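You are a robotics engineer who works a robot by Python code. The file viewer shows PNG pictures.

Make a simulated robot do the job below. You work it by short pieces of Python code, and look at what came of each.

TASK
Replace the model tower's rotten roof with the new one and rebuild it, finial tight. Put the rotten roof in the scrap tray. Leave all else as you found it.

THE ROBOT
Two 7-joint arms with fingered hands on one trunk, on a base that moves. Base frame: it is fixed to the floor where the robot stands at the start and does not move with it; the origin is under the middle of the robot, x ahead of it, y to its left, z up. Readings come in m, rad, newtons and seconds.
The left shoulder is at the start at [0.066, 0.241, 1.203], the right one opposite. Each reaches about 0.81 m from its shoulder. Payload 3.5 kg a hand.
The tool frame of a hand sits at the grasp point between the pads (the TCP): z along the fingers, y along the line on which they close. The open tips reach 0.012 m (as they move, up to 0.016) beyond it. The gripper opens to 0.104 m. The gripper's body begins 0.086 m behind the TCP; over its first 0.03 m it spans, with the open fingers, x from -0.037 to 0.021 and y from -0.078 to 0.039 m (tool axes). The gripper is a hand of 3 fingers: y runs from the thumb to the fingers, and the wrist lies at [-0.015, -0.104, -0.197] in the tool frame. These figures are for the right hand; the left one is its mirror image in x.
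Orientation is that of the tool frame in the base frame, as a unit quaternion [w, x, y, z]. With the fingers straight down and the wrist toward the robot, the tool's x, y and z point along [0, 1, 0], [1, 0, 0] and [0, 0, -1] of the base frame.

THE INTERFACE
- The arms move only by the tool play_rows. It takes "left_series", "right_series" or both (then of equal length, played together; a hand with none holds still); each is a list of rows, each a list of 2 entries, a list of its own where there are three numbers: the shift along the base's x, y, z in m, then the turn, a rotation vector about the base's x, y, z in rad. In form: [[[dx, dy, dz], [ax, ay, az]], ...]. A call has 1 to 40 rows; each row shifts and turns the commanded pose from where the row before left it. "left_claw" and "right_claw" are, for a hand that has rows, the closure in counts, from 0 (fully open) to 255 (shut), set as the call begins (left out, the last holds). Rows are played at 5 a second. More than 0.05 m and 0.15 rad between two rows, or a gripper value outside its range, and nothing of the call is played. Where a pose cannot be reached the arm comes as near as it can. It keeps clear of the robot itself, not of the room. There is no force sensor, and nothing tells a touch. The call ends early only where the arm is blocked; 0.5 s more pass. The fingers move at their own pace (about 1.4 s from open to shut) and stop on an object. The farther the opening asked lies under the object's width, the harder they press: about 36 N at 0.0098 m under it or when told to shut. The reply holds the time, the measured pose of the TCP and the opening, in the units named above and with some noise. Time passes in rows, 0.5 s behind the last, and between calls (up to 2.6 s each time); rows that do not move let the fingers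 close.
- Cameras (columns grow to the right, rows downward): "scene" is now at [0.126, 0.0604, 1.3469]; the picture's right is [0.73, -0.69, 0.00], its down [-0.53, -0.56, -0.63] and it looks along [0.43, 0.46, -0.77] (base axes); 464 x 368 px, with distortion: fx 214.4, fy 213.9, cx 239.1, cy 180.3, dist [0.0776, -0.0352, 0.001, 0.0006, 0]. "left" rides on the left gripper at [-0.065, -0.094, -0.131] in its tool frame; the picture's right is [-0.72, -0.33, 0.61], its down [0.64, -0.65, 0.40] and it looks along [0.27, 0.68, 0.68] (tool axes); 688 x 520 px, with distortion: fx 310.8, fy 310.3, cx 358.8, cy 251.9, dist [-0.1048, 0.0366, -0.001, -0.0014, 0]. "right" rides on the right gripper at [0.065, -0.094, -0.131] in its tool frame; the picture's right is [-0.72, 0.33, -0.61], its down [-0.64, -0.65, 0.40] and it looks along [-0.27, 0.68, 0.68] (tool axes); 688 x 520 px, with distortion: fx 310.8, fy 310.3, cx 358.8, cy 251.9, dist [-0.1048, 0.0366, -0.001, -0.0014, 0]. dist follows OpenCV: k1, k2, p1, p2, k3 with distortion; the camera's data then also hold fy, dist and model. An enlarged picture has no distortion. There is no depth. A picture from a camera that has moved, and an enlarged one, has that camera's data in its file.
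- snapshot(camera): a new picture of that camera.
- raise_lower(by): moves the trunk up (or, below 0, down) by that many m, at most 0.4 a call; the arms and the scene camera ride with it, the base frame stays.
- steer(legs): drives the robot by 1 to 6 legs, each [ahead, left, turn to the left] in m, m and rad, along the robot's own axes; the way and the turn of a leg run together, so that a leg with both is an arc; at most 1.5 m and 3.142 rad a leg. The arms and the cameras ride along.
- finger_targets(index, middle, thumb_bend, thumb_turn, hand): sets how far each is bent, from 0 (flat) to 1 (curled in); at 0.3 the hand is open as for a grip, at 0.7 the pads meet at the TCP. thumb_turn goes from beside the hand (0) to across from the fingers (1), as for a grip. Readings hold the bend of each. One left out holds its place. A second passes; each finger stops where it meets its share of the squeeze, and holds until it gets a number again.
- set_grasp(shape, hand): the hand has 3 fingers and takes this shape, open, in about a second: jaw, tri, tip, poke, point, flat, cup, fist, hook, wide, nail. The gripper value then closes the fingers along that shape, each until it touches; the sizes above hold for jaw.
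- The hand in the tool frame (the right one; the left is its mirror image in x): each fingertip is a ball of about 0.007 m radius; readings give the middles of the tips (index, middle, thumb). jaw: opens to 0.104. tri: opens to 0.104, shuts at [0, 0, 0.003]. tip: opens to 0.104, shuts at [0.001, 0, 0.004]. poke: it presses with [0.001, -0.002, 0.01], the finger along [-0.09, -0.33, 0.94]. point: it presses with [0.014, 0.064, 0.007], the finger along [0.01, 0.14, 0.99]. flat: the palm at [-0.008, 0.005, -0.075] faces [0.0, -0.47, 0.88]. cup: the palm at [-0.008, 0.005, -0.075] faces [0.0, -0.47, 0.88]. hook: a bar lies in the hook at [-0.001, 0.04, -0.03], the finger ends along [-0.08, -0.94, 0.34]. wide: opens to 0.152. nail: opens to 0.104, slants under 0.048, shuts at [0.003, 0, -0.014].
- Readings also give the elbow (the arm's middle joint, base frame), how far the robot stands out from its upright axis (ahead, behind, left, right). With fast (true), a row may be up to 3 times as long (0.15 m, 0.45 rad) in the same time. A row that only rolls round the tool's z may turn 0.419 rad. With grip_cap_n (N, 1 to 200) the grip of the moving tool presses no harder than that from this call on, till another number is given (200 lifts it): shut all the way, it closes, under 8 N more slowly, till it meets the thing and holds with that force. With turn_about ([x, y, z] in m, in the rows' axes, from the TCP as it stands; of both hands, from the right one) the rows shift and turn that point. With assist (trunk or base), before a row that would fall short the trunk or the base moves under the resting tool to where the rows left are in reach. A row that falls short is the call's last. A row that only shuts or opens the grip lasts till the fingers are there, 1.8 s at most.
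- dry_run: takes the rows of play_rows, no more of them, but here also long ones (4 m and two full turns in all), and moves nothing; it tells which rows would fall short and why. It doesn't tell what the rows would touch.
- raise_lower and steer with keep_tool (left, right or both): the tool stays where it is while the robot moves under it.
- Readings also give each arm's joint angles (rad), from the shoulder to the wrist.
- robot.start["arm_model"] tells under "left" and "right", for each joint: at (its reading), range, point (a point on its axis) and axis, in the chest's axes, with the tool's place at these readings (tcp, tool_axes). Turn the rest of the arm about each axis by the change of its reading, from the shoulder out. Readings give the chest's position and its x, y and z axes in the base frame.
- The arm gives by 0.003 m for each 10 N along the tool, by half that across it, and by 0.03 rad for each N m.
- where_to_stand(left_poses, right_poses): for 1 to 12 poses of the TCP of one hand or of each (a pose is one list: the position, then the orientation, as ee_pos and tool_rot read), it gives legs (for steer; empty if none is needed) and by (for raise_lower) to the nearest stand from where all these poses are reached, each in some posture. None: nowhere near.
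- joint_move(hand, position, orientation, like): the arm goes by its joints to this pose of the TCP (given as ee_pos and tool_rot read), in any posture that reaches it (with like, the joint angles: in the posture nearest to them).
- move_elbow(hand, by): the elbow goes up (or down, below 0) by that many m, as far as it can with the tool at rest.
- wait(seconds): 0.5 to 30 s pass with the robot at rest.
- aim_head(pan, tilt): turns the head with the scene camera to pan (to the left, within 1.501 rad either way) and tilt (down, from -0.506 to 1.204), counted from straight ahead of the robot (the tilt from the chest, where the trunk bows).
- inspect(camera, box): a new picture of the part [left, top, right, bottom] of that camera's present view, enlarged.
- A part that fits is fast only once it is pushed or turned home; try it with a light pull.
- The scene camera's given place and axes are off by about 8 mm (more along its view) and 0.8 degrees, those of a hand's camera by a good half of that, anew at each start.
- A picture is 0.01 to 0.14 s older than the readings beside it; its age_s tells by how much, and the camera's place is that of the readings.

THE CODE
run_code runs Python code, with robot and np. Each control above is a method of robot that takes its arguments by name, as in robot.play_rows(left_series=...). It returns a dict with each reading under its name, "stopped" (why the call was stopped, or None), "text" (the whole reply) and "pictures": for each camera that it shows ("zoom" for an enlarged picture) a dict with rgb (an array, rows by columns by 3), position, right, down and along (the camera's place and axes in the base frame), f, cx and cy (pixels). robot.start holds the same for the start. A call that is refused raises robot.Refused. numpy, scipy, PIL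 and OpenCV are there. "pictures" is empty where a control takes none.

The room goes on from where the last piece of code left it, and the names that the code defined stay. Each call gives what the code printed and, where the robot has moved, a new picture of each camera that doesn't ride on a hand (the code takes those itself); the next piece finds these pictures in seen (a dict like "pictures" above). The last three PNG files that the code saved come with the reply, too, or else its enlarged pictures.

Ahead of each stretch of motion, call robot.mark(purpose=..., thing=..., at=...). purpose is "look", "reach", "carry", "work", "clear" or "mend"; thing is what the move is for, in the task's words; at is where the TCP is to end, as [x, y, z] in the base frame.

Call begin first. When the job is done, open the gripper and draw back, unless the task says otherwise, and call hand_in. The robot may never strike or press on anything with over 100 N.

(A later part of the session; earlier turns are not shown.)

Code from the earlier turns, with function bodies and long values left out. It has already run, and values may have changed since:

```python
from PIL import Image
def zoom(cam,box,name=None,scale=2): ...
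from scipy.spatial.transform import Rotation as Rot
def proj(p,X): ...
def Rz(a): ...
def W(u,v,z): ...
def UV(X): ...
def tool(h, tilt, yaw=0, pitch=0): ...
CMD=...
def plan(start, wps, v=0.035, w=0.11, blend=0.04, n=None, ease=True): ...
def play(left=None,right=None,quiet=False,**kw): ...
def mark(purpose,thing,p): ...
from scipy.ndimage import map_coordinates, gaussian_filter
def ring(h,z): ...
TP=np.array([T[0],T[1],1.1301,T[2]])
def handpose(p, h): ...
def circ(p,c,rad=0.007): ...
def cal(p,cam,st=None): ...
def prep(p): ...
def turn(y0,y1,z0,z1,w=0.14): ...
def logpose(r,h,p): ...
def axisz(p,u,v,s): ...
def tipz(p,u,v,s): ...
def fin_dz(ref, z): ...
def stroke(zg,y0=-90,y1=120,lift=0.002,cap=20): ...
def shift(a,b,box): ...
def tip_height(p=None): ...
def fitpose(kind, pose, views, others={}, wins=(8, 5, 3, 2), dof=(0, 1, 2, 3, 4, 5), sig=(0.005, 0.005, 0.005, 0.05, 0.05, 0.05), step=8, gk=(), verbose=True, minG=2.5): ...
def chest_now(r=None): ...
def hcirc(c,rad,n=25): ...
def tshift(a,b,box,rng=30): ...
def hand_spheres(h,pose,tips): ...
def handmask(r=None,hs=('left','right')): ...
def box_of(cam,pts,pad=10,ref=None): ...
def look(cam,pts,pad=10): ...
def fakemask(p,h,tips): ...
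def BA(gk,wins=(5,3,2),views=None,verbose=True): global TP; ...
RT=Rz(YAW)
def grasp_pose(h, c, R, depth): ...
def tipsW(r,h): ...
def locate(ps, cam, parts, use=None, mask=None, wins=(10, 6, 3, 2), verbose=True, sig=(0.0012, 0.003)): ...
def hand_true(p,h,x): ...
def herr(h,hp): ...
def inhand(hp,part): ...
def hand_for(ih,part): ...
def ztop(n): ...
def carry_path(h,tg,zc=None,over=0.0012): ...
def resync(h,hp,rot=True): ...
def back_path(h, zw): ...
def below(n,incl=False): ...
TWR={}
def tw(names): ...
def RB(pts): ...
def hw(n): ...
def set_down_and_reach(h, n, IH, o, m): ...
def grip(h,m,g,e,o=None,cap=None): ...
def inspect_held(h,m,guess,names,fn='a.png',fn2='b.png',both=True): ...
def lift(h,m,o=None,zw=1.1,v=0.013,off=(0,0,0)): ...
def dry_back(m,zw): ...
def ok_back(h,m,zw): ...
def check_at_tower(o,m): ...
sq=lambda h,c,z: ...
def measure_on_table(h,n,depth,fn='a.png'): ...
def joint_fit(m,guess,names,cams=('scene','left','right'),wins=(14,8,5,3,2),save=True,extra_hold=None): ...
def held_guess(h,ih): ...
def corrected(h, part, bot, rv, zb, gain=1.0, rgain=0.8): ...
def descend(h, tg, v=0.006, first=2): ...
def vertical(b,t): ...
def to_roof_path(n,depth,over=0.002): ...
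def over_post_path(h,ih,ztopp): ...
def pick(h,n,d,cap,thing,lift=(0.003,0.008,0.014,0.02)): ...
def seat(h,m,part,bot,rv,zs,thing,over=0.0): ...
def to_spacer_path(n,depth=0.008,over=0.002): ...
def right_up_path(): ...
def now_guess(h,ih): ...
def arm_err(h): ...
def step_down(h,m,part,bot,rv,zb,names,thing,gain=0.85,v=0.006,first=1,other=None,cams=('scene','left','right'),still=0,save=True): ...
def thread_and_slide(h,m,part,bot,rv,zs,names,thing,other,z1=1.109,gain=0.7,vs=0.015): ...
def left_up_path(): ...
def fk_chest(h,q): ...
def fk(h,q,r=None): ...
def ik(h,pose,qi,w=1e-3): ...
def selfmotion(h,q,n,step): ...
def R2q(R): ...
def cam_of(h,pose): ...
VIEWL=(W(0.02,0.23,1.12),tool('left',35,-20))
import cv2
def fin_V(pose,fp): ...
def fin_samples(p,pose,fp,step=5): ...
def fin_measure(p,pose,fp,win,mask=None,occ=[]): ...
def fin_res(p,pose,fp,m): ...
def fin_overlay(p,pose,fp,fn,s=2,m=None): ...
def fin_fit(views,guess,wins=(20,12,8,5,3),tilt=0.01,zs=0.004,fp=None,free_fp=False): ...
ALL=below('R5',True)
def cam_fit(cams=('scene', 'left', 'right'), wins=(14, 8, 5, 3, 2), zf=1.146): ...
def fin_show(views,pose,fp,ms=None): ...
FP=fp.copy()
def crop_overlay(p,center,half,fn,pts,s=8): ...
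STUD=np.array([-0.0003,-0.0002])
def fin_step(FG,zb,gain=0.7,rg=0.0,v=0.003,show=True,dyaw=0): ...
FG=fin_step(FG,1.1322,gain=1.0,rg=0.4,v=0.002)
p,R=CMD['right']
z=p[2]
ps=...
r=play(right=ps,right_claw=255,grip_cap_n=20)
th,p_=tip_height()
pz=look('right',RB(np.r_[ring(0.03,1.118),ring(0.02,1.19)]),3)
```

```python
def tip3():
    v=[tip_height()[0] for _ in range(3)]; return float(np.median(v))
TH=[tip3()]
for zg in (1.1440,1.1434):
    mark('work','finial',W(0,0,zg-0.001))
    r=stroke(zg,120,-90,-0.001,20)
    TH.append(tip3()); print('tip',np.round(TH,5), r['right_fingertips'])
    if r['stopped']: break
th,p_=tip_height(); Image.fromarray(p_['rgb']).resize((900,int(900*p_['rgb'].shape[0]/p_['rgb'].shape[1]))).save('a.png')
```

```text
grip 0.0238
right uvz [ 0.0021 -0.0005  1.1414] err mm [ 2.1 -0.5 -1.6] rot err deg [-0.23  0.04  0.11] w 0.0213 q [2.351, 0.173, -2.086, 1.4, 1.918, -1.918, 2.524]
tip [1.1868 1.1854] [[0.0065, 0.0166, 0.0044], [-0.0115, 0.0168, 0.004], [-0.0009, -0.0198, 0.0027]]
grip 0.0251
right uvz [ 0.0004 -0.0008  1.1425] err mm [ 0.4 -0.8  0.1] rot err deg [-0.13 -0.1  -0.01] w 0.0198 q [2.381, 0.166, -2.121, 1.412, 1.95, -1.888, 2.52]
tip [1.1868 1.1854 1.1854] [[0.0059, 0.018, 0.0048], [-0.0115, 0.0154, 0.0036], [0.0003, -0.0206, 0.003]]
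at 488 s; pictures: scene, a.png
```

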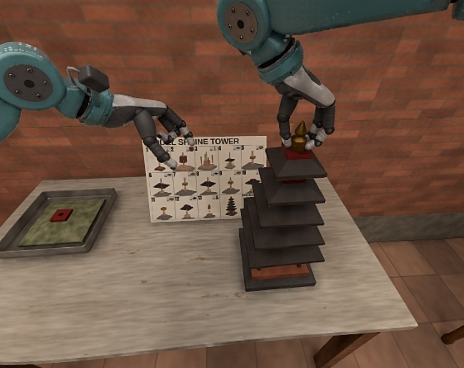

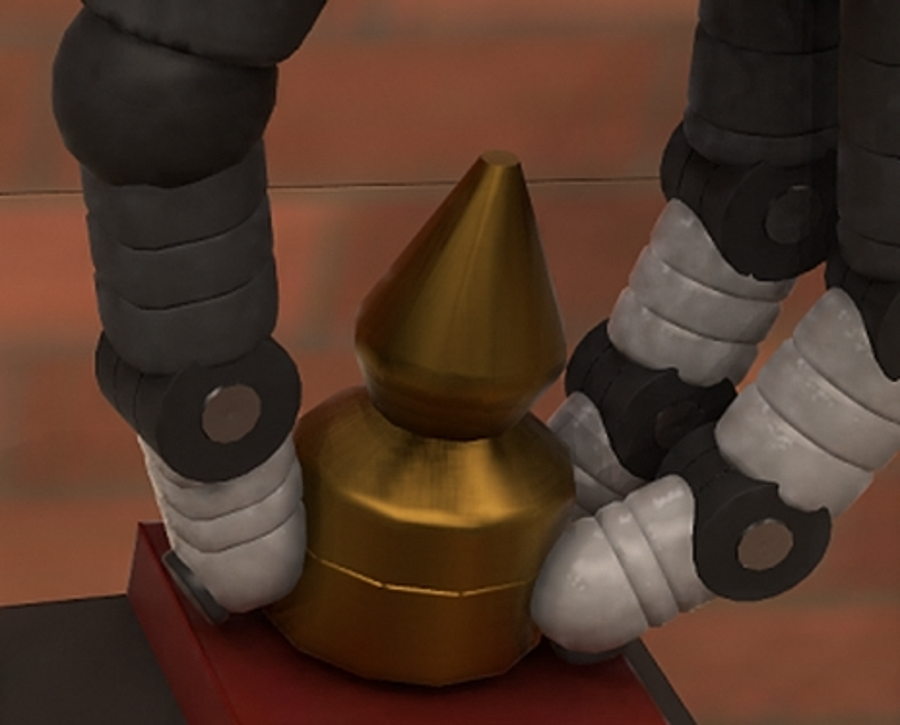

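```python
def gap(show=True,z0=1.130,n=1):
    out=[]
    for _ in range(n):
        globals()['FG']=(W(STUD[0],STUD[1],z0),FG[1])
        views=cam_fit(zf=z0,wins=(10,6,4,2))
        F,fp,ms=fin_fit(views,(W(STUD[0],STUD[1],z0),Rz(0.0)),tilt=0.01,wins=(14,9,6,4,3)); out.append(F[0][2]-TWR['R5'][0][2])
    if show: fin_show(views,F,FP,ms)
    print('gap mm',np.round(np.array(out)*1000,2)); return float(np.mean(out))
GAPS=[gap(n=2)]
```

```text
scene [0.  0.5 0. ] 336 0.29;   left [ 1.  -0.8  0.8] 397 0.26;   right [1.4 1.5 0.7] 615 0.51;
finial bottom [-0.0002 -0.0004  1.1299] lean deg [-0.1  -0.13] sd [0.04 0.1  0.05 2.52 1.51] n [(35, 0.47), (40, 0.28), (34, 0.28)] 
   scene [0.  0.5 0. ] 336 0.3;   left [ 1.  -0.8  0.8] 395 0.26;   right [1.5 1.5 0.7] 611 0.52;
finial bottom [-0.0003 -0.0002  1.1298] lean deg [-0.1  -0.44] sd [0.04 0.09 0.05 2.29 1.53] n [(39, 0.61), (41, 0.24), (30, 0.22)] 
gap mm [1.83 1.75]
at 488 s; pictures: a.png, b.png, c.png
```

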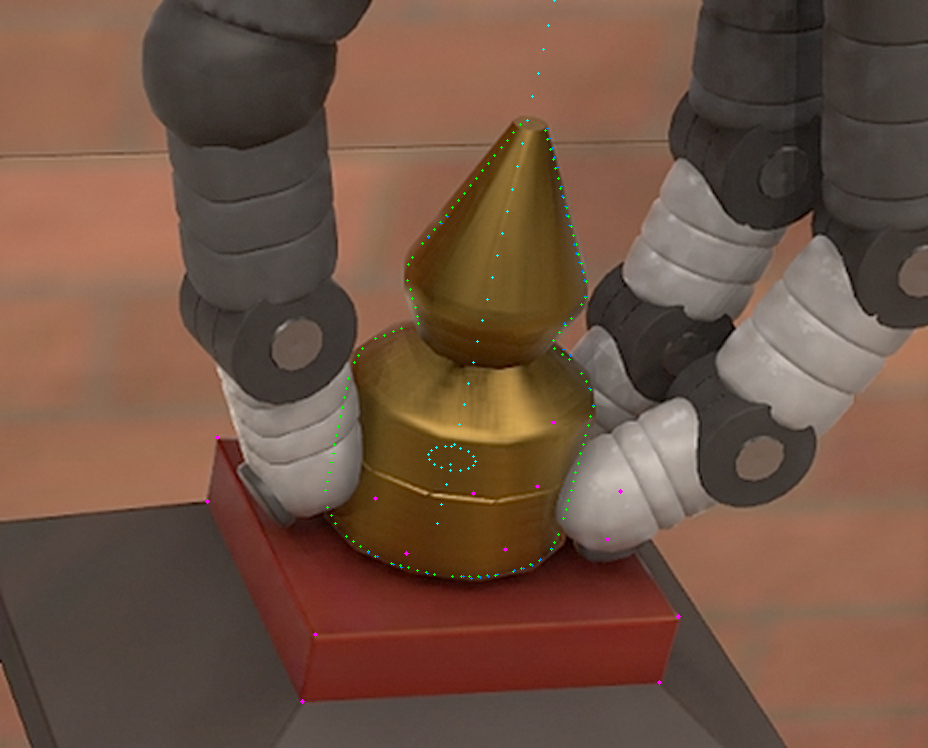

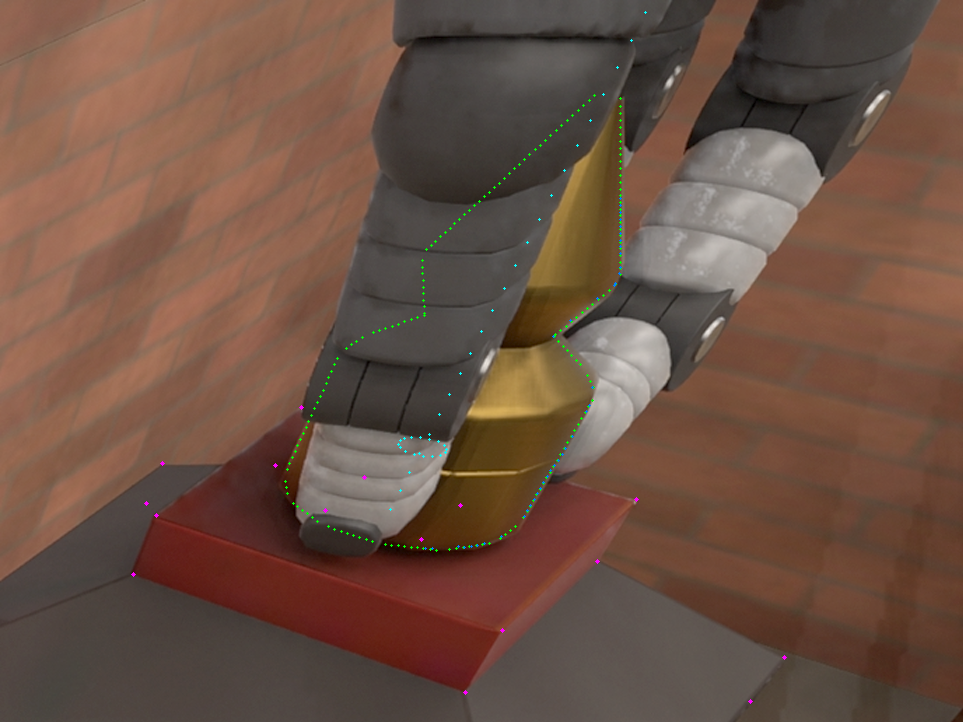

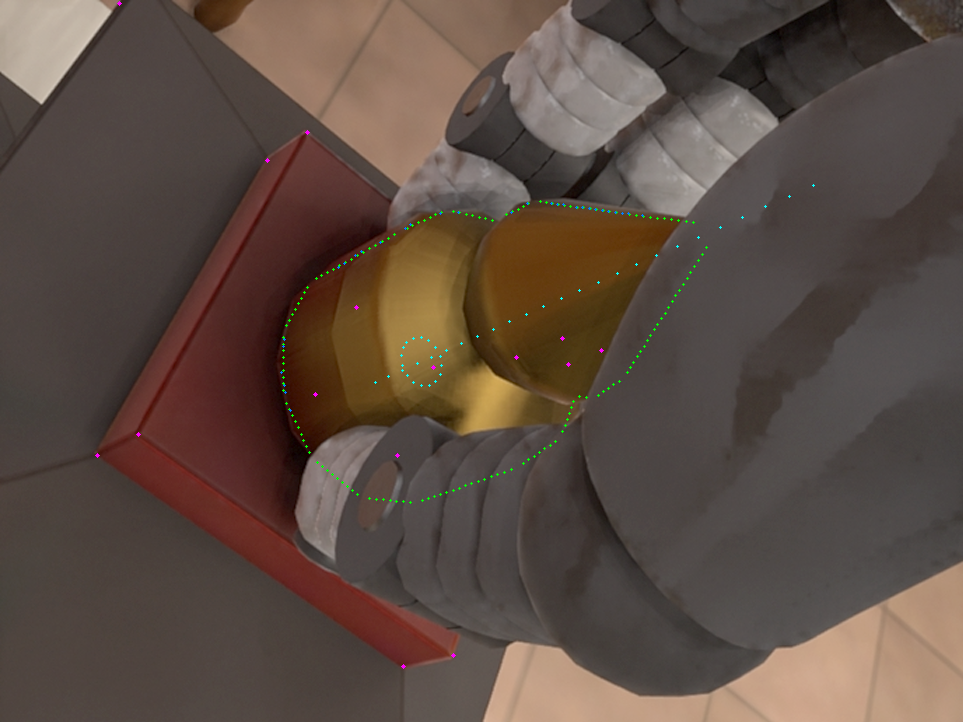

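```python
for zg in (1.1434,1.1430):
    mark('work','finial',W(0,0,zg-0.0006))
    r=stroke(zg,120,-90,-0.0006,20); print(r['right_fingertips'])
    GAPS.append(gap(z0=1.1281+max(0,GAPS[-1]-0.0006))); print('tip',tip3())
    if r['stopped']: break
```

```text
grip 0.025
right uvz [-0.0012 -0.0003  1.1432] err mm [-1.2 -0.3  0.4] rot err deg [ 0.11 -0.02  0.11] w 0.0219 q [2.396, 0.159, -2.143, 1.417, 1.967, -1.868, 2.515]
[[0.0058, 0.019, 0.0044], [-0.0114, 0.0161, 0.004], [0.0001, -0.0206, 0.0021]]
   scene [0.1 0.5 0. ] 334 0.33;   left [ 1.2 -0.7  0.9] 396 0.27;   right [ 1.   1.5 -0.4] 630 0.49;
finial bottom [-0.0006 -0.0004  1.1294] lean deg [0.72 0.51] sd [0.04 0.09 0.05 2.52 2.04] n [(41, 0.46), (31, 0.41), (30, 0.3)] 
gap mm [1.39]
tip 1.185150000000015
grip 0.0211
right uvz [0.0012 0.0005 1.1446] err mm [1.2 0.5 2.2] rot err deg [ 0.1  -0.13 -0.12] w 0.0216 q [2.412, 0.141, -2.178, 1.403, 1.993, -1.848, 2.501]
[[0.0066, 0.0186, 0.0033], [-0.0116, 0.0165, 0.0044], [0.0003, -0.0209, 0.0026]]
   scene [0.  0.5 0. ] 335 0.32;   left [ 1.  -0.8  0.9] 402 0.3;   right [ 1.9  1.1 -0.7] 622 0.5;
finial bottom [-0.0006 -0.0002  1.1288] lean deg [0.49 0.  ] sd [0.05 0.08 0.05 2.37 1.59] n [(38, 0.6), (39, 0.45), (31, 0.26)] 
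gap mm [0.79]
tip 1.1845500000000138
at 515 s; pictures: scene, a.png, b.png, c.png
```

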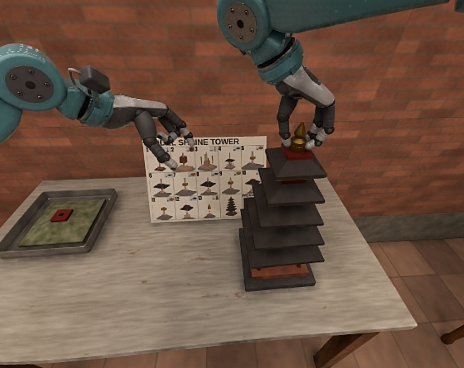

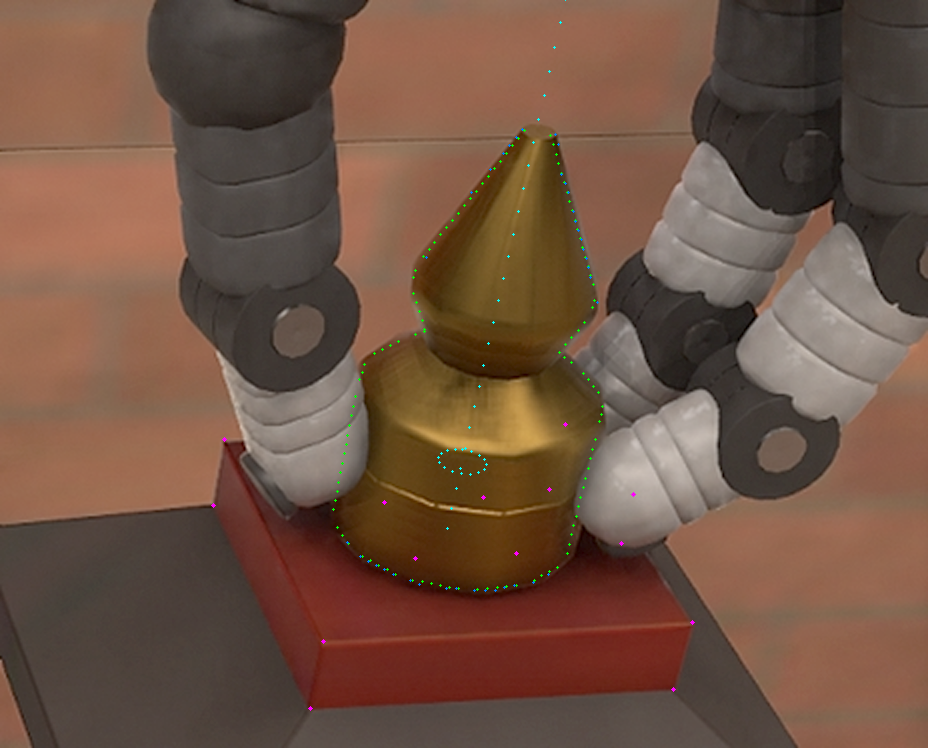

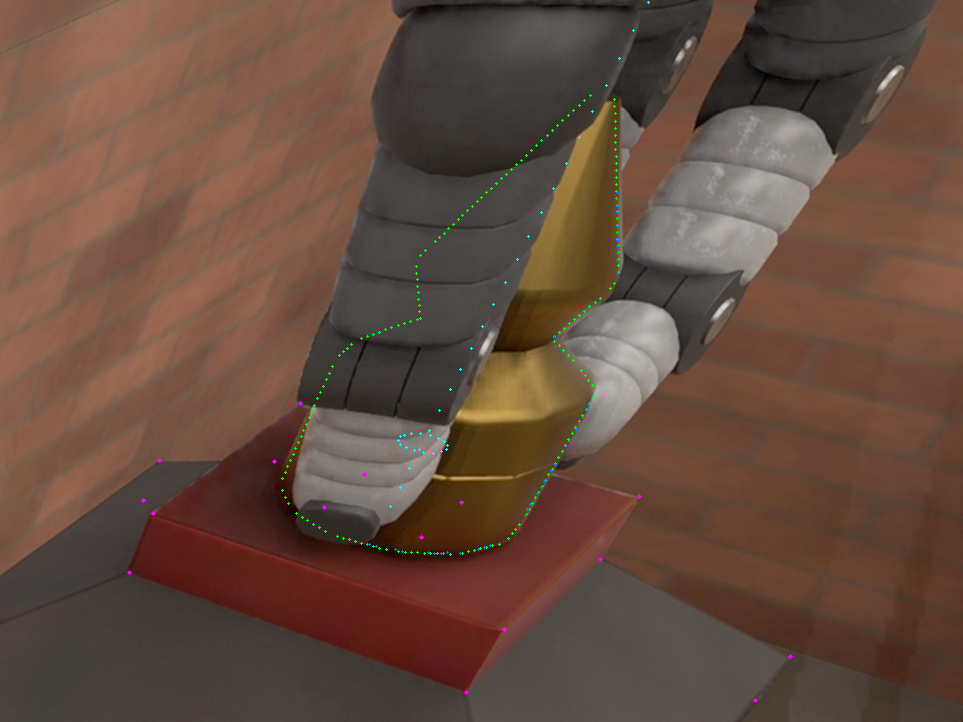

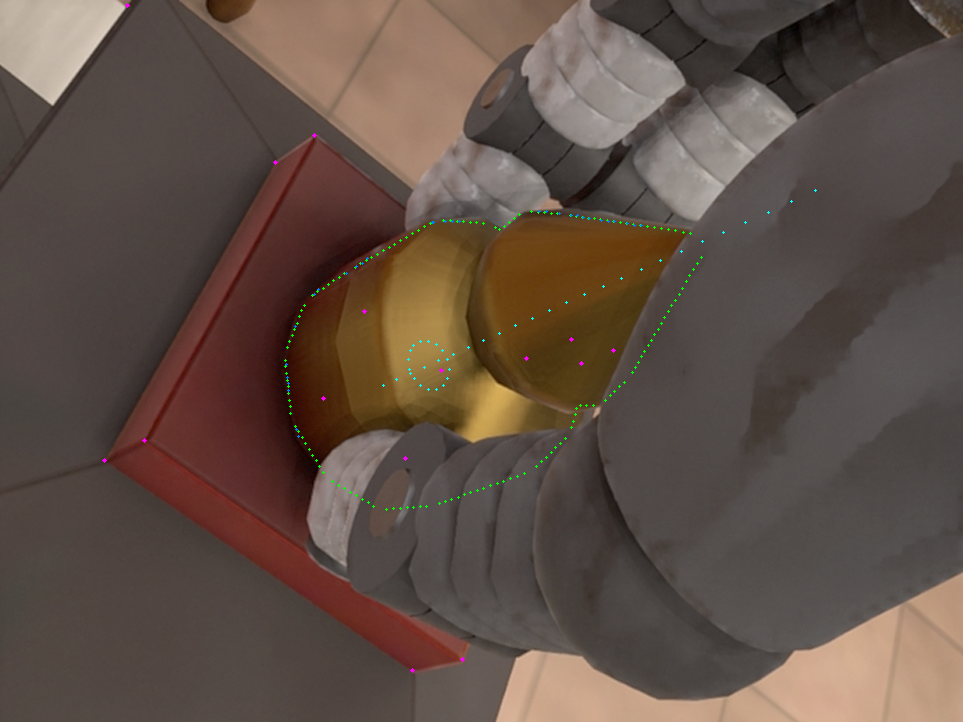

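```python
def tower_state(verbose=True):
    P_=tw(ALL); hm=handmask(); p=look('scene',RB(np.r_[ring(0.11,0.72),ring(0.10,0.88)]),3); pc=cal(p,'scene')
    out={}
    for k in ('plinth','R1'):
        ps=fitpose(k,P_[k],[(pc,hm)],others=P_,wins=(12,8,5,3,2),dof=(0,1,5),sig=(.005,.005,.005,.05,.05,.1),verbose=False)
        out[k]=np.r_[UV(ps[0])[:2]*1000,np.degrees(Rot.from_matrix(RT.T@ps[1]).as_rotvec()[2])].round(2)
    p=look('scene',RB(np.r_[ring(0.06,1.088),ring(0.03,1.13)]),3); pc=cal(p,'scene')
    ps=fitpose('R5',P_['R5'],[(pc,hm)],others=P_,wins=(14,8,5,3,2),dof=(0,1,5),sig=(.005,.005,.005,.05,.05,.1),verbose=False)
    out['R5']=np.r_[UV(ps[0])[:2]*1000,np.degrees(Rot.from_matrix(RT.T@ps[1]).as_rotvec()[2])].round(2)
    if verbose: print({k:v.tolist() for k,v in out.items()})
    return out
SH=[]
def shots(tag):
    a=zoom('scene',[286,118,314,156]); b=look('right',RB(np.r_[ring(0.02,1.128),ring(0.016,1.16)]),1) if not SH else zoom('right',SH[0][3])
    bx=SH[0][3] if SH else box_of('right',RB(np.r_[ring(0.02,1.128),ring(0.016,1.16)]),1)
    if not SH: b=zoom('right',bx)
    SH.append((tag,a,b,bx))
def sheet(k,fn='a.png'):
    rowsA=[];rowsB=[]
    for tag,a,b,_ in SH[-k:]:
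        f=lambda p:cv2.putText(np.clip(255*(cv2.resize(p['rgb'],(520,int(520*p['rgb'].shape[0]/p['rgb'].shape[1])),interpolation=cv2.INTER_CUBIC)/255.)**0.65,0,255).astype(np.uint8),tag,(8,24),0,0.8,(0,255,0),2)
        rowsA.append(f(a)); rowsB.append(f(b))
    Image.fromarray(np.vstack([np.hstack(rowsA),np.hstack(rowsB)])).save(fn)
T0=tower_state(); shots('before')
zg=1.1422
mark('work','finial',W(0,0,zg-0.0005))
r=stroke(zg,120,-30,-0.0004,20); print(r['right_fingertips'])
tower_state(); GAPS.append(gap(z0=1.1285,show=False)); print('tip',tip3()); shots('-30'); sheet(2)
```

```text
{'plinth': [0.09, -0.05, -0.02], 'R1': [0.74, 0.15, 1.41], 'R5': [0.98, -0.57, 0.89]}
Traceback (most recent call last):
  File "code138", line 25, in <module>
    T0=tower_state(); shots('before')
                      ~~~~~^^^^^^^^^^
  File "code138", line 15, in shots
    a=zoom('scene',[286,118,314,156]); b=look('right',RB(np.r_[ring(0.02,1.128),ring(0.016,1.16)]),1) if not SH else zoom('right',SH[0][3])
                                                      ~~^^^^^^^^^^^^^^^^^^^^^^^^^^^^^^^^^^^^^^^^^^
  File "code46", line 12, in RB
    def RB(pts): return np.array(pts)@RT.T+T0
                        ~~~~~~~~~~~~~~~~~~^~~
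TypeError: unsupported operand type(s) for +: 'float' and 'dict'
at 515 s; pictures: 1089_zoom.png, 1091_zoom.png, 1092_zoom.png
```

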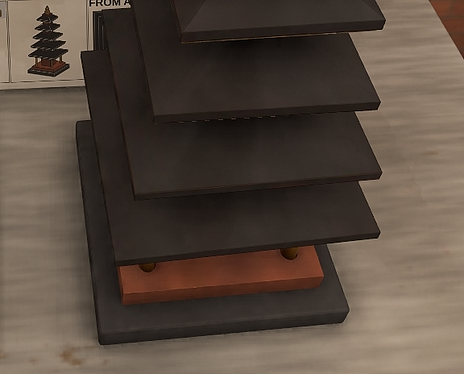

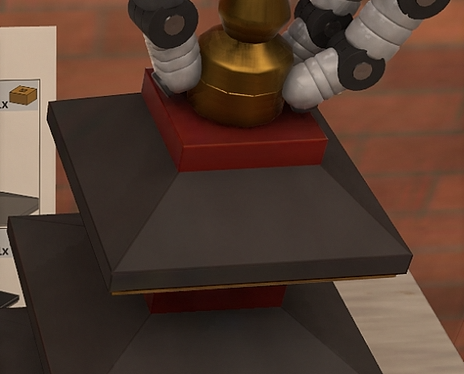

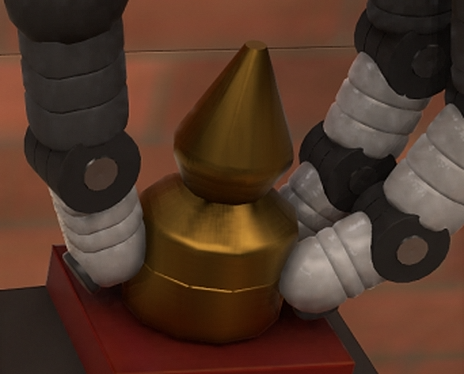

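```python
TS0=T0; print(TP); print(CMD['right'][0])
T0=np.r_[CMD['right'][0][:2],0.0]; print(T0, UV(CMD['right'][0]), UV(TWR['R5'][0]), UV(VIEWL[0]))
```

```text
[0.3971 0.3823 1.128  0.3074]
[0.3971 0.3823 1.1424]
[0.3971 0.3823 0.    ] [0.     0.     1.1424] [-0.     -0.0003  1.1281] [0.02 0.23 1.12]
at 515 s; pictures: none, as the robot has not moved
```

```python
shots('before')
zg=1.1422
mark('work','finial',W(0,0,zg-0.0005))
r=stroke(zg,120,-30,-0.0004,20); print(r['right_fingertips'])
tower_state(); GAPS.append(gap(z0=1.1285,show=False)); print('tip',tip3()); shots('-30'); sheet(2)
```

```text
grip 0.0257
right uvz [-0.0011 -0.0017  1.1455] err mm [-1.1 -1.7  3.7] rot err deg [ 0.15 -0.07 -0.11] w 0.0235 q [2.517, 0.471, -2.094, 1.904, 1.587, -1.414, 1.81]
[[0.0043, 0.0189, 0.0043], [-0.0111, 0.0169, 0.0032], [0.0001, -0.0209, 0.0025]]
{'plinth': [-0.03, -0.14, -0.03], 'R1': [0.66, 0.1, 1.41], 'R5': [0.91, -0.61, 0.88]}
   scene [-0.   0.5  0.1] 357 0.31;   left [ 0.5 -0.2  0.8] 392 0.25;   right [1.7 0.9 0.3] 430 0.41;
finial bottom [-0.0004 -0.0003  1.1285] lean deg [ 0.1  -0.52] sd [0.05 0.06 0.07 4.89 1.59] n [(23, 0.45), (49, 0.46), (37, 0.47)] 
gap mm [0.47]
tip 1.185100000000015
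at 527 s; pictures: scene, a.png
```

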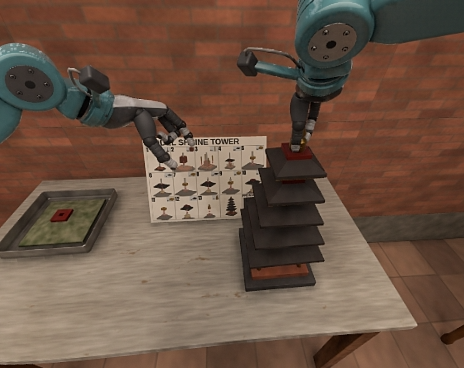

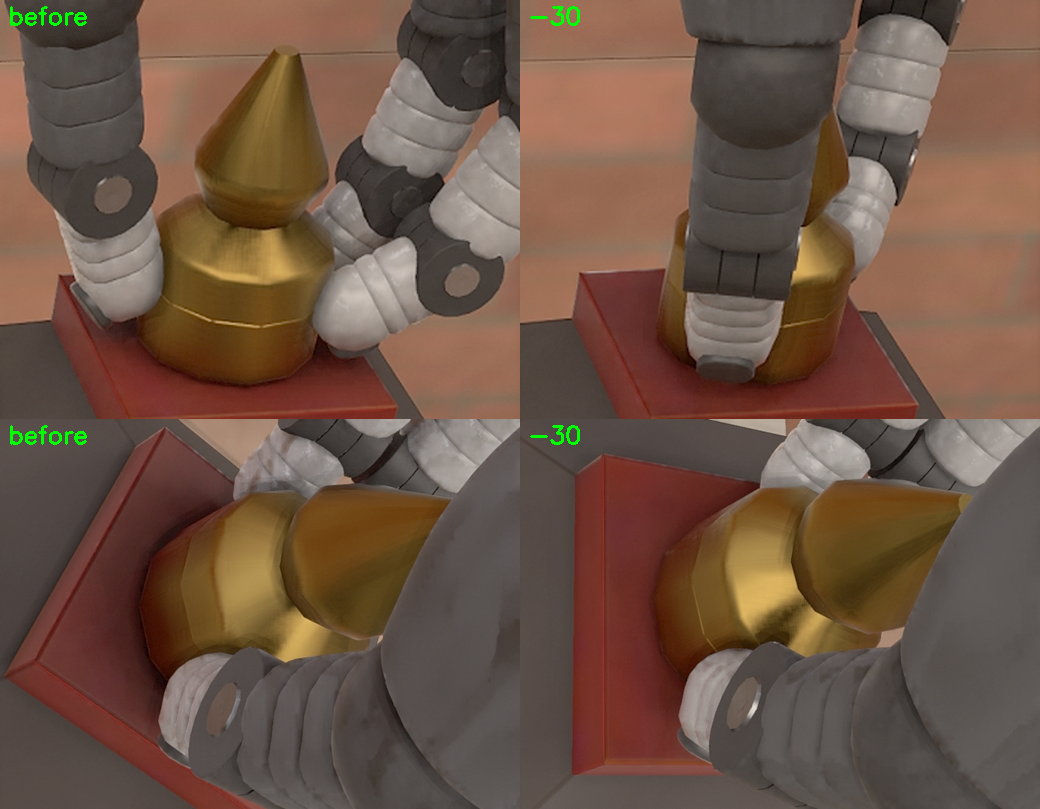

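```python
r=play(right=turn(-30,-90,zg-0.0004,zg-0.0006)); print(r['right_fingertips'])
tower_state(); GAPS.append(gap(z0=1.1283,show=False)); print('tip',tip3()); shots('-90'); sheet(3)
```

```text
right uvz [0.     0.0009 1.1451] err mm [0.  0.9 3.5] rot err deg [-0.24 -0.08 -0.36] w 0.0235 q [2.423, 0.129, -2.194, 1.395, 2.009, -1.845, 2.492]
[[0.0043, 0.0189, 0.0043], [-0.0107, 0.0178, 0.0029], [-0.0005, -0.0205, 0.0028]]
{'plinth': [-0.05, -0.06, -0.03], 'R1': [0.62, 0.11, 1.44], 'R5': [0.92, -0.48, 0.91]}
   scene [0.1 0.5 0. ] 339 0.31;   left [ 0.6 -0.4  1. ] 403 0.25;   right [ 2.5  0.6 -0.2] 612 0.56;
finial bottom [-0.0004  0.0001  1.1285] lean deg [ 0.24 -0.11] sd [0.04 0.09 0.05 2.31 1.64] n [(35, 0.65), (33, 0.27), (40, 0.57)] 
gap mm [0.41]
tip 1.1840000000000126
at 529 s; pictures: scene, a.png
```

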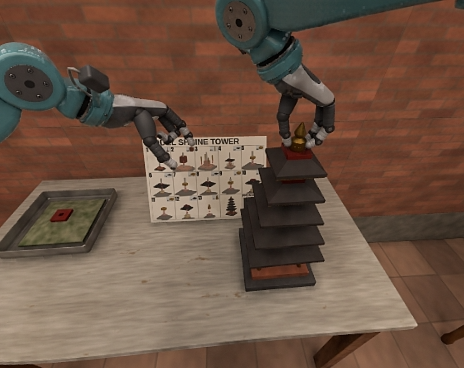

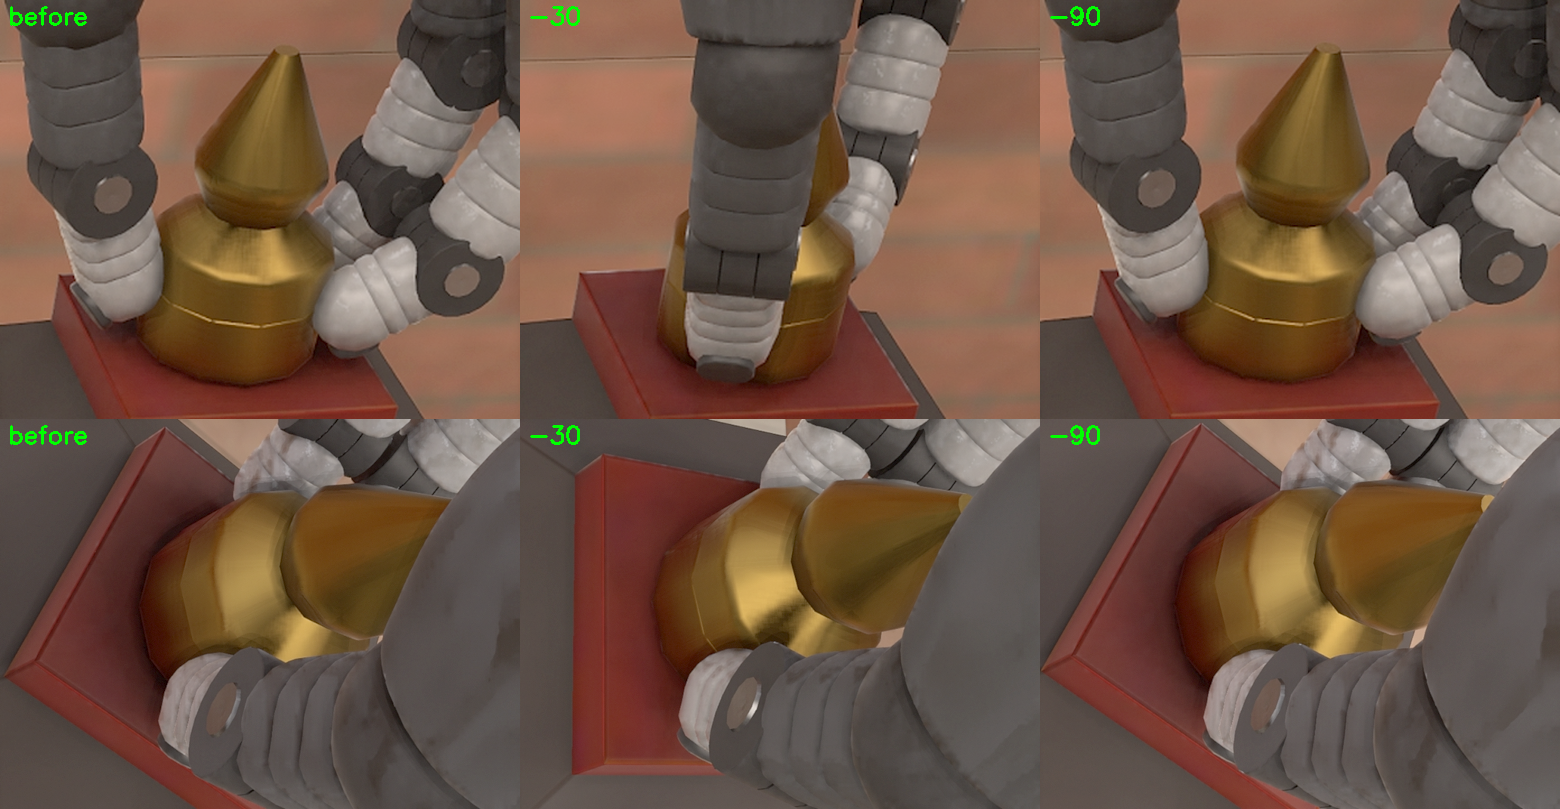

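```python
zg=1.1412
mark('work','finial',W(0,0,zg))
r=stroke(zg,120,60,-0.0001,30); print(r['right_fingertips'])
ts=tower_state(); shots('60'); YC=60
def deflected(r): 
    t=np.array(r['right_fingertips']); return abs(t[2,0]-(t[0,0]+t[1,0])/2-0.0025)>0.0035
while YC>-20 and abs(ts['plinth'][2])<0.6 and not deflected(r) and not r['stopped']:
    r=play(right=turn(YC,YC-20,zg,zg,w=0.12)); YC-=20; print(YC,r['right_fingertips'])
    ts=tower_state(); shots(str(YC))
print('tip',tip3()); sheet(3); 
if len(SH)>=5:
    keep=SH[:]; SH=SH[:-2]; sheet(3,'b.png'); SH=keep
```

```text
grip 0.0273
right uvz [-0.0005 -0.      1.1442] err mm [-0.5 -0.   3.1] rot err deg [ 0.05  0.1  -0.13] w 0.0215 q [2.22, 0.843, -1.827, 1.74, 2.058, -1.021, -0.208]
[[0.0042, 0.0199, 0.0035], [-0.0121, 0.0159, 0.0027], [0.0006, -0.0198, 0.0032]]
{'plinth': [-0.05, -0.08, -0.02], 'R1': [0.64, 0.15, 1.42], 'R5': [0.91, -0.55, 0.89]}
right uvz [-0.0008  0.0002  1.144 ] err mm [-0.8  0.2  2.8] rot err deg [ 0.1  -0.06  0.09] w 0.0214 q [2.335, 0.845, -1.927, 1.885, 1.803, -0.958, 0.333]
40 [[0.0042, 0.0199, 0.0035], [-0.012, 0.0159, 0.003], [0.0004, -0.0203, 0.0035]]
{'plinth': [0.04, -0.1, -0.01], 'R1': [0.73, 0.12, 1.42], 'R5': [1.04, -0.54, 0.91]}
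right uvz [0.0002 0.0002 1.144 ] err mm [0.2 0.2 2.8] rot err deg [0.24 0.09 0.03] w 0.0211 q [2.442, 0.778, -2.023, 1.97, 1.606, -1.011, 0.86]
20 [[0.0043, 0.0182, 0.0025], [-0.0122, 0.0171, 0.0038], [-0.0024, -0.0198, 0.0034]]
{'plinth': [0.08, -0.04, -0.04], 'R1': [0.75, 0.13, 1.42], 'R5': [0.99, -0.55, 0.88]}
right uvz [0.0004 0.0002 1.1437] err mm [0.4 0.2 2.5] rot err deg [ 0.18  0.14 -0.05] w 0.0216 q [2.506, 0.661, -2.082, 1.99, 1.525, -1.147, 1.307]
0 [[0.0064, 0.0179, 0.0034], [-0.0111, 0.0169, 0.0038], [-0.0033, -0.019, 0.003]]
{'plinth': [0.01, -0.15, -0.04], 'R1': [0.69, -0.0, 1.44], 'R5': [0.97, -0.67, 0.87]}
right uvz [ 0.0008 -0.001   1.1438] err mm [ 0.8 -1.   2.6] rot err deg [ 0.16  0.2  -0.04] w 0.0217 q [2.536, 0.527, -2.114, 1.946, 1.56, -1.309, 1.658]
-20 [[0.005, 0.0192, 0.0032], [-0.0114, 0.0154, 0.0027], [-0.0007, -0.02, 0.0031]]
{'plinth': [-0.03, -0.07, -0.04], 'R1': [0.65, 0.09, 1.42], 'R5': [1.03, -0.67, 0.85]}
tip 1.199800000000046
at 544 s; pictures: scene, a.png, b.png
```

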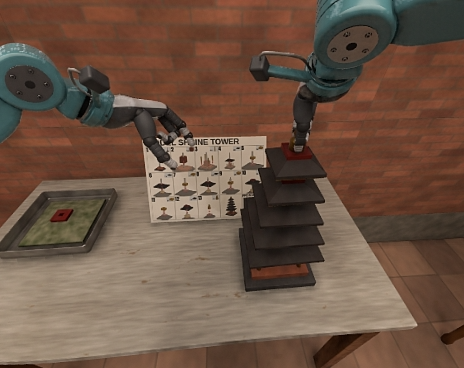

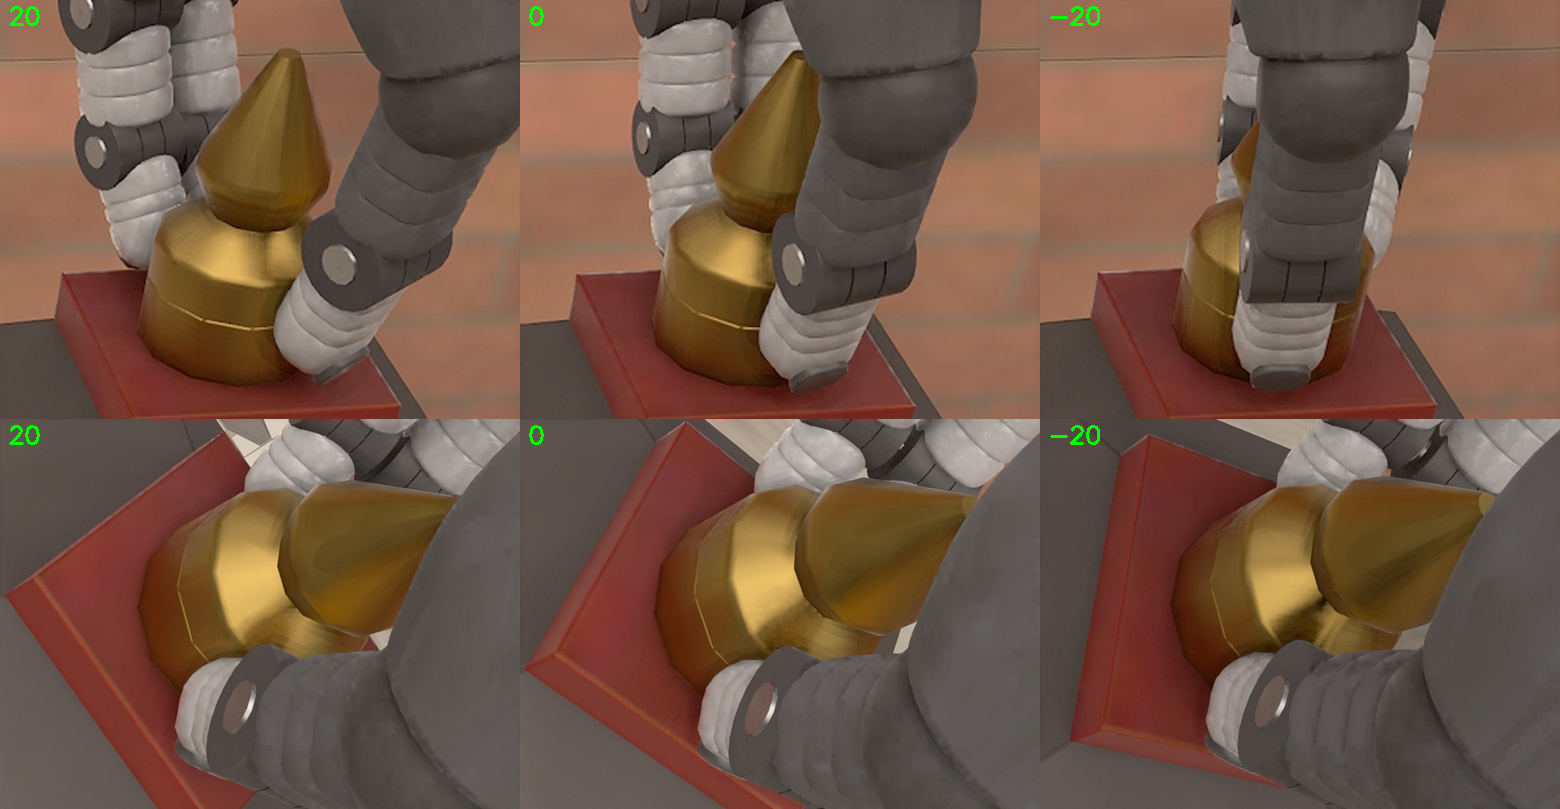

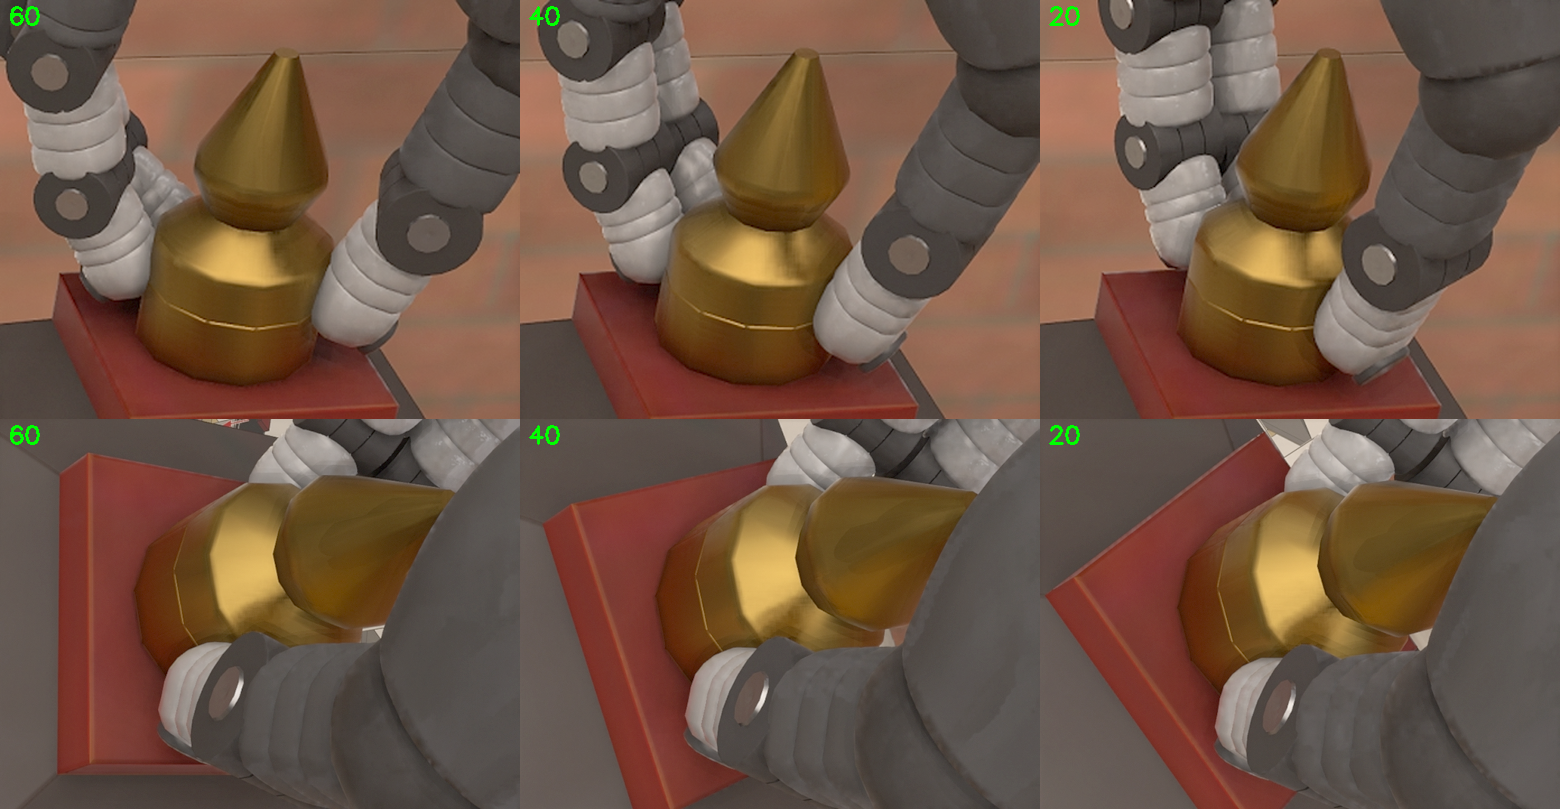

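```python
def unwrap(p,cam,a0,a1,z0=-0.001,z1=0.021,r=0.015):
    pc=cal(p,cam); th=np.radians(np.arange(a0,a1,0.125)); zs=np.arange(z1,z0,-0.00008)
    X=np.array([[STUD[0]+r*np.cos(t),STUD[1]+r*np.sin(t),0] for t in th])
    P=(X[None]+np.c_[np.zeros((len(zs),2)),1.1281+zs][:,None]).reshape(-1,3)@RT.T+T0
    q=proj(pc,P); im=np.stack([map_coordinates(p['rgb'][:,:,c].astype(float),[q[:,1],q[:,0]],order=3) for c in range(3)],1).reshape(len(zs),len(th),3)
    return np.clip(255*(np.clip(im,0,255)/255)**0.65,0,255).astype(np.uint8)
def unwrap_sheet(items,fn,a0=90,a1=230):
    rowsU=[]
    for tag,p,cam in items:
        u=np.ascontiguousarray(unwrap(p,cam,a0,a1,0.003,0.016)); cv2.putText(u,tag,(5,22),0,0.7,(0,255,0),2)
        for a in range(a0,a1,10): cv2.line(u,(int((a-a0)*8),u.shape[0]-8),(int((a-a0)*8),u.shape[0]),(0,255,255),1); cv2.putText(u,str(a),(int((a-a0)*8)+2,u.shape[0]-2),0,0.35,(0,255,255),1)
        rowsU.append(u)
    Image.fromarray(np.vstack(rowsU)).save(fn)
unwrap_sheet([(t,a,'scene') for t,a,b,_ in SH[2:]],'a.png')
pL=look('left',RB(np.r_[ring(0.02,1.128),ring(0.016,1.16)]),1); Image.fromarray(pL['rgb']).save('b.png')
```

```text
at 544 s; pictures: a.png, b.png
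```

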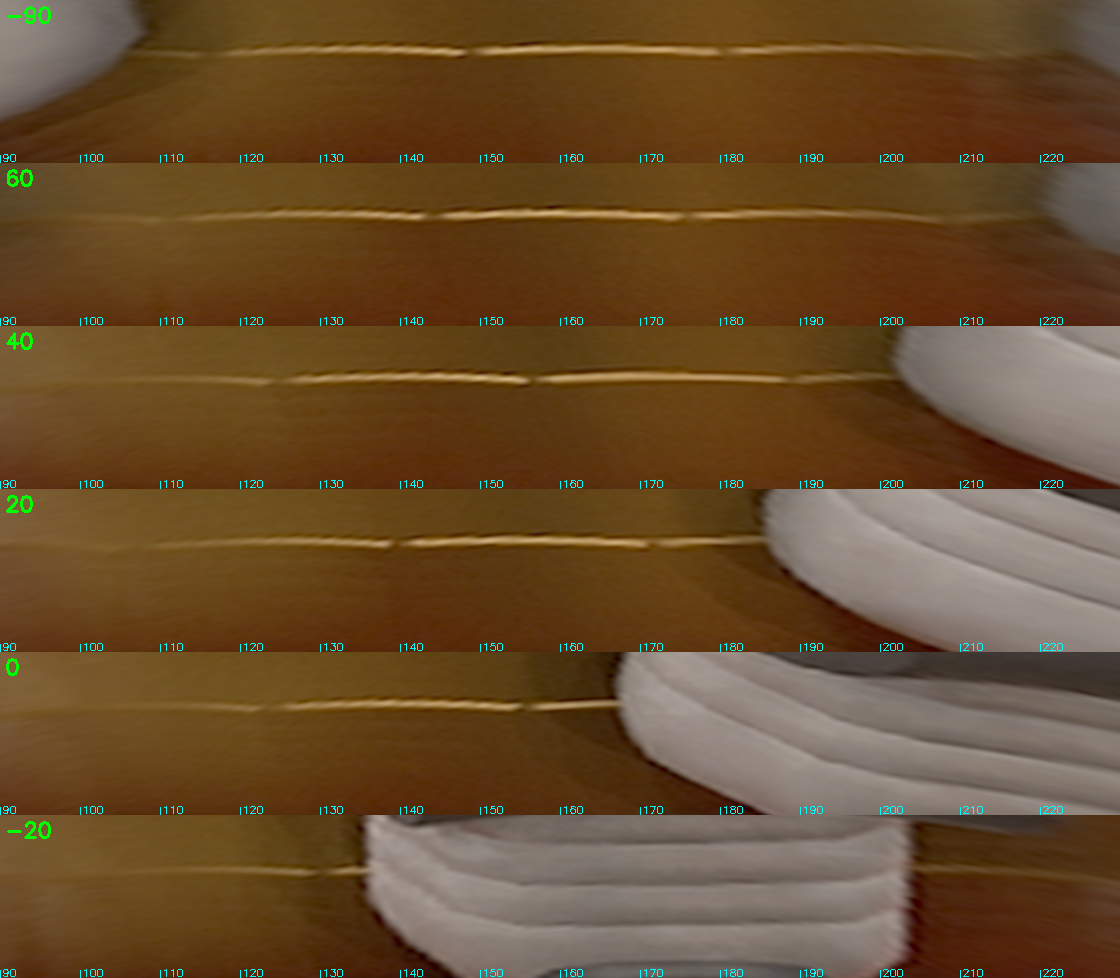

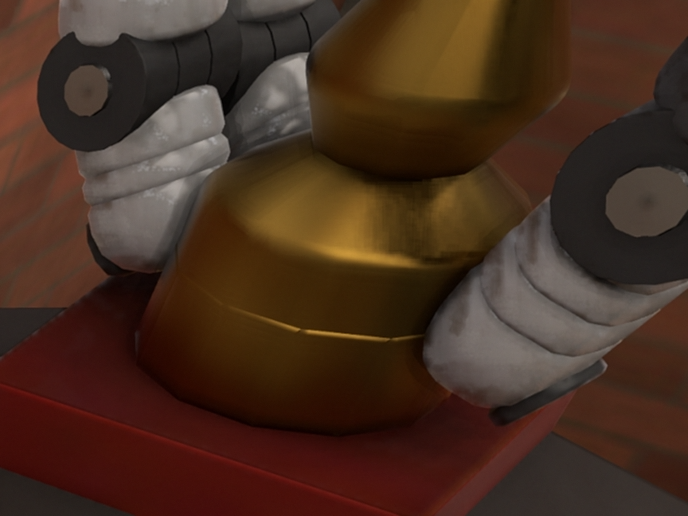

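```python
UL=[]
def shotL(tag):
    p=look('left',RB(np.r_[ring(0.02,1.128),ring(0.016,1.16)]),1); UL.append((tag,p,'left'))
shotL('-20')
for k in range(4):
    r=play(right=turn(YC,YC-10,zg,zg,w=0.09),quiet=True); YC-=10; print(YC,r['right_fingertips'],r['right_grip_width'],r['stopped'])
    ts=tower_state(); shots(str(YC)); shotL(str(YC))
    if abs(ts['plinth'][2])>0.8 or r['stopped']: break
unwrap_sheet(UL,'a.png',40,180); unwrap_sheet([(t,a,'scene') for t,a,b,_ in SH[-5:]],'b.png')
```

```text
-30 [[0.0058, 0.0187, 0.0036], [-0.0114, 0.0154, 0.0027], [-0.0003, -0.0199, 0.0028]] 0.0217 None
{'plinth': [0.02, -0.15, -0.03], 'R1': [0.68, 0.03, 1.45], 'R5': [0.88, -0.68, 0.86]}
-40 [[0.0058, 0.0187, 0.0036], [-0.0114, 0.0154, 0.0027], [0.0009, -0.0206, 0.003]] 0.0217 None
{'plinth': [0.04, -0.08, 0.0], 'R1': [0.73, 0.15, 1.41], 'R5': [0.74, -0.85, 0.39]}
-50 [[0.0058, 0.0187, 0.0036], [-0.0114, 0.0154, 0.0027], [0.0, -0.0201, 0.003]] 0.0215 None
{'plinth': [0.01, -0.11, -0.03], 'R1': [0.67, 0.11, 1.42], 'R5': [0.27, -0.89, -1.02]}
-60 [[0.0057, 0.0188, 0.0032], [-0.0117, 0.0162, 0.0031], [-0.0014, -0.0196, 0.0025]] 0.0213 None
{'plinth': [-0.0, -0.07, -0.02], 'R1': [0.65, 0.12, 1.42], 'R5': [0.19, -0.95, -2.27]}
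at 548 s; pictures: scene, a.png, b.png
```

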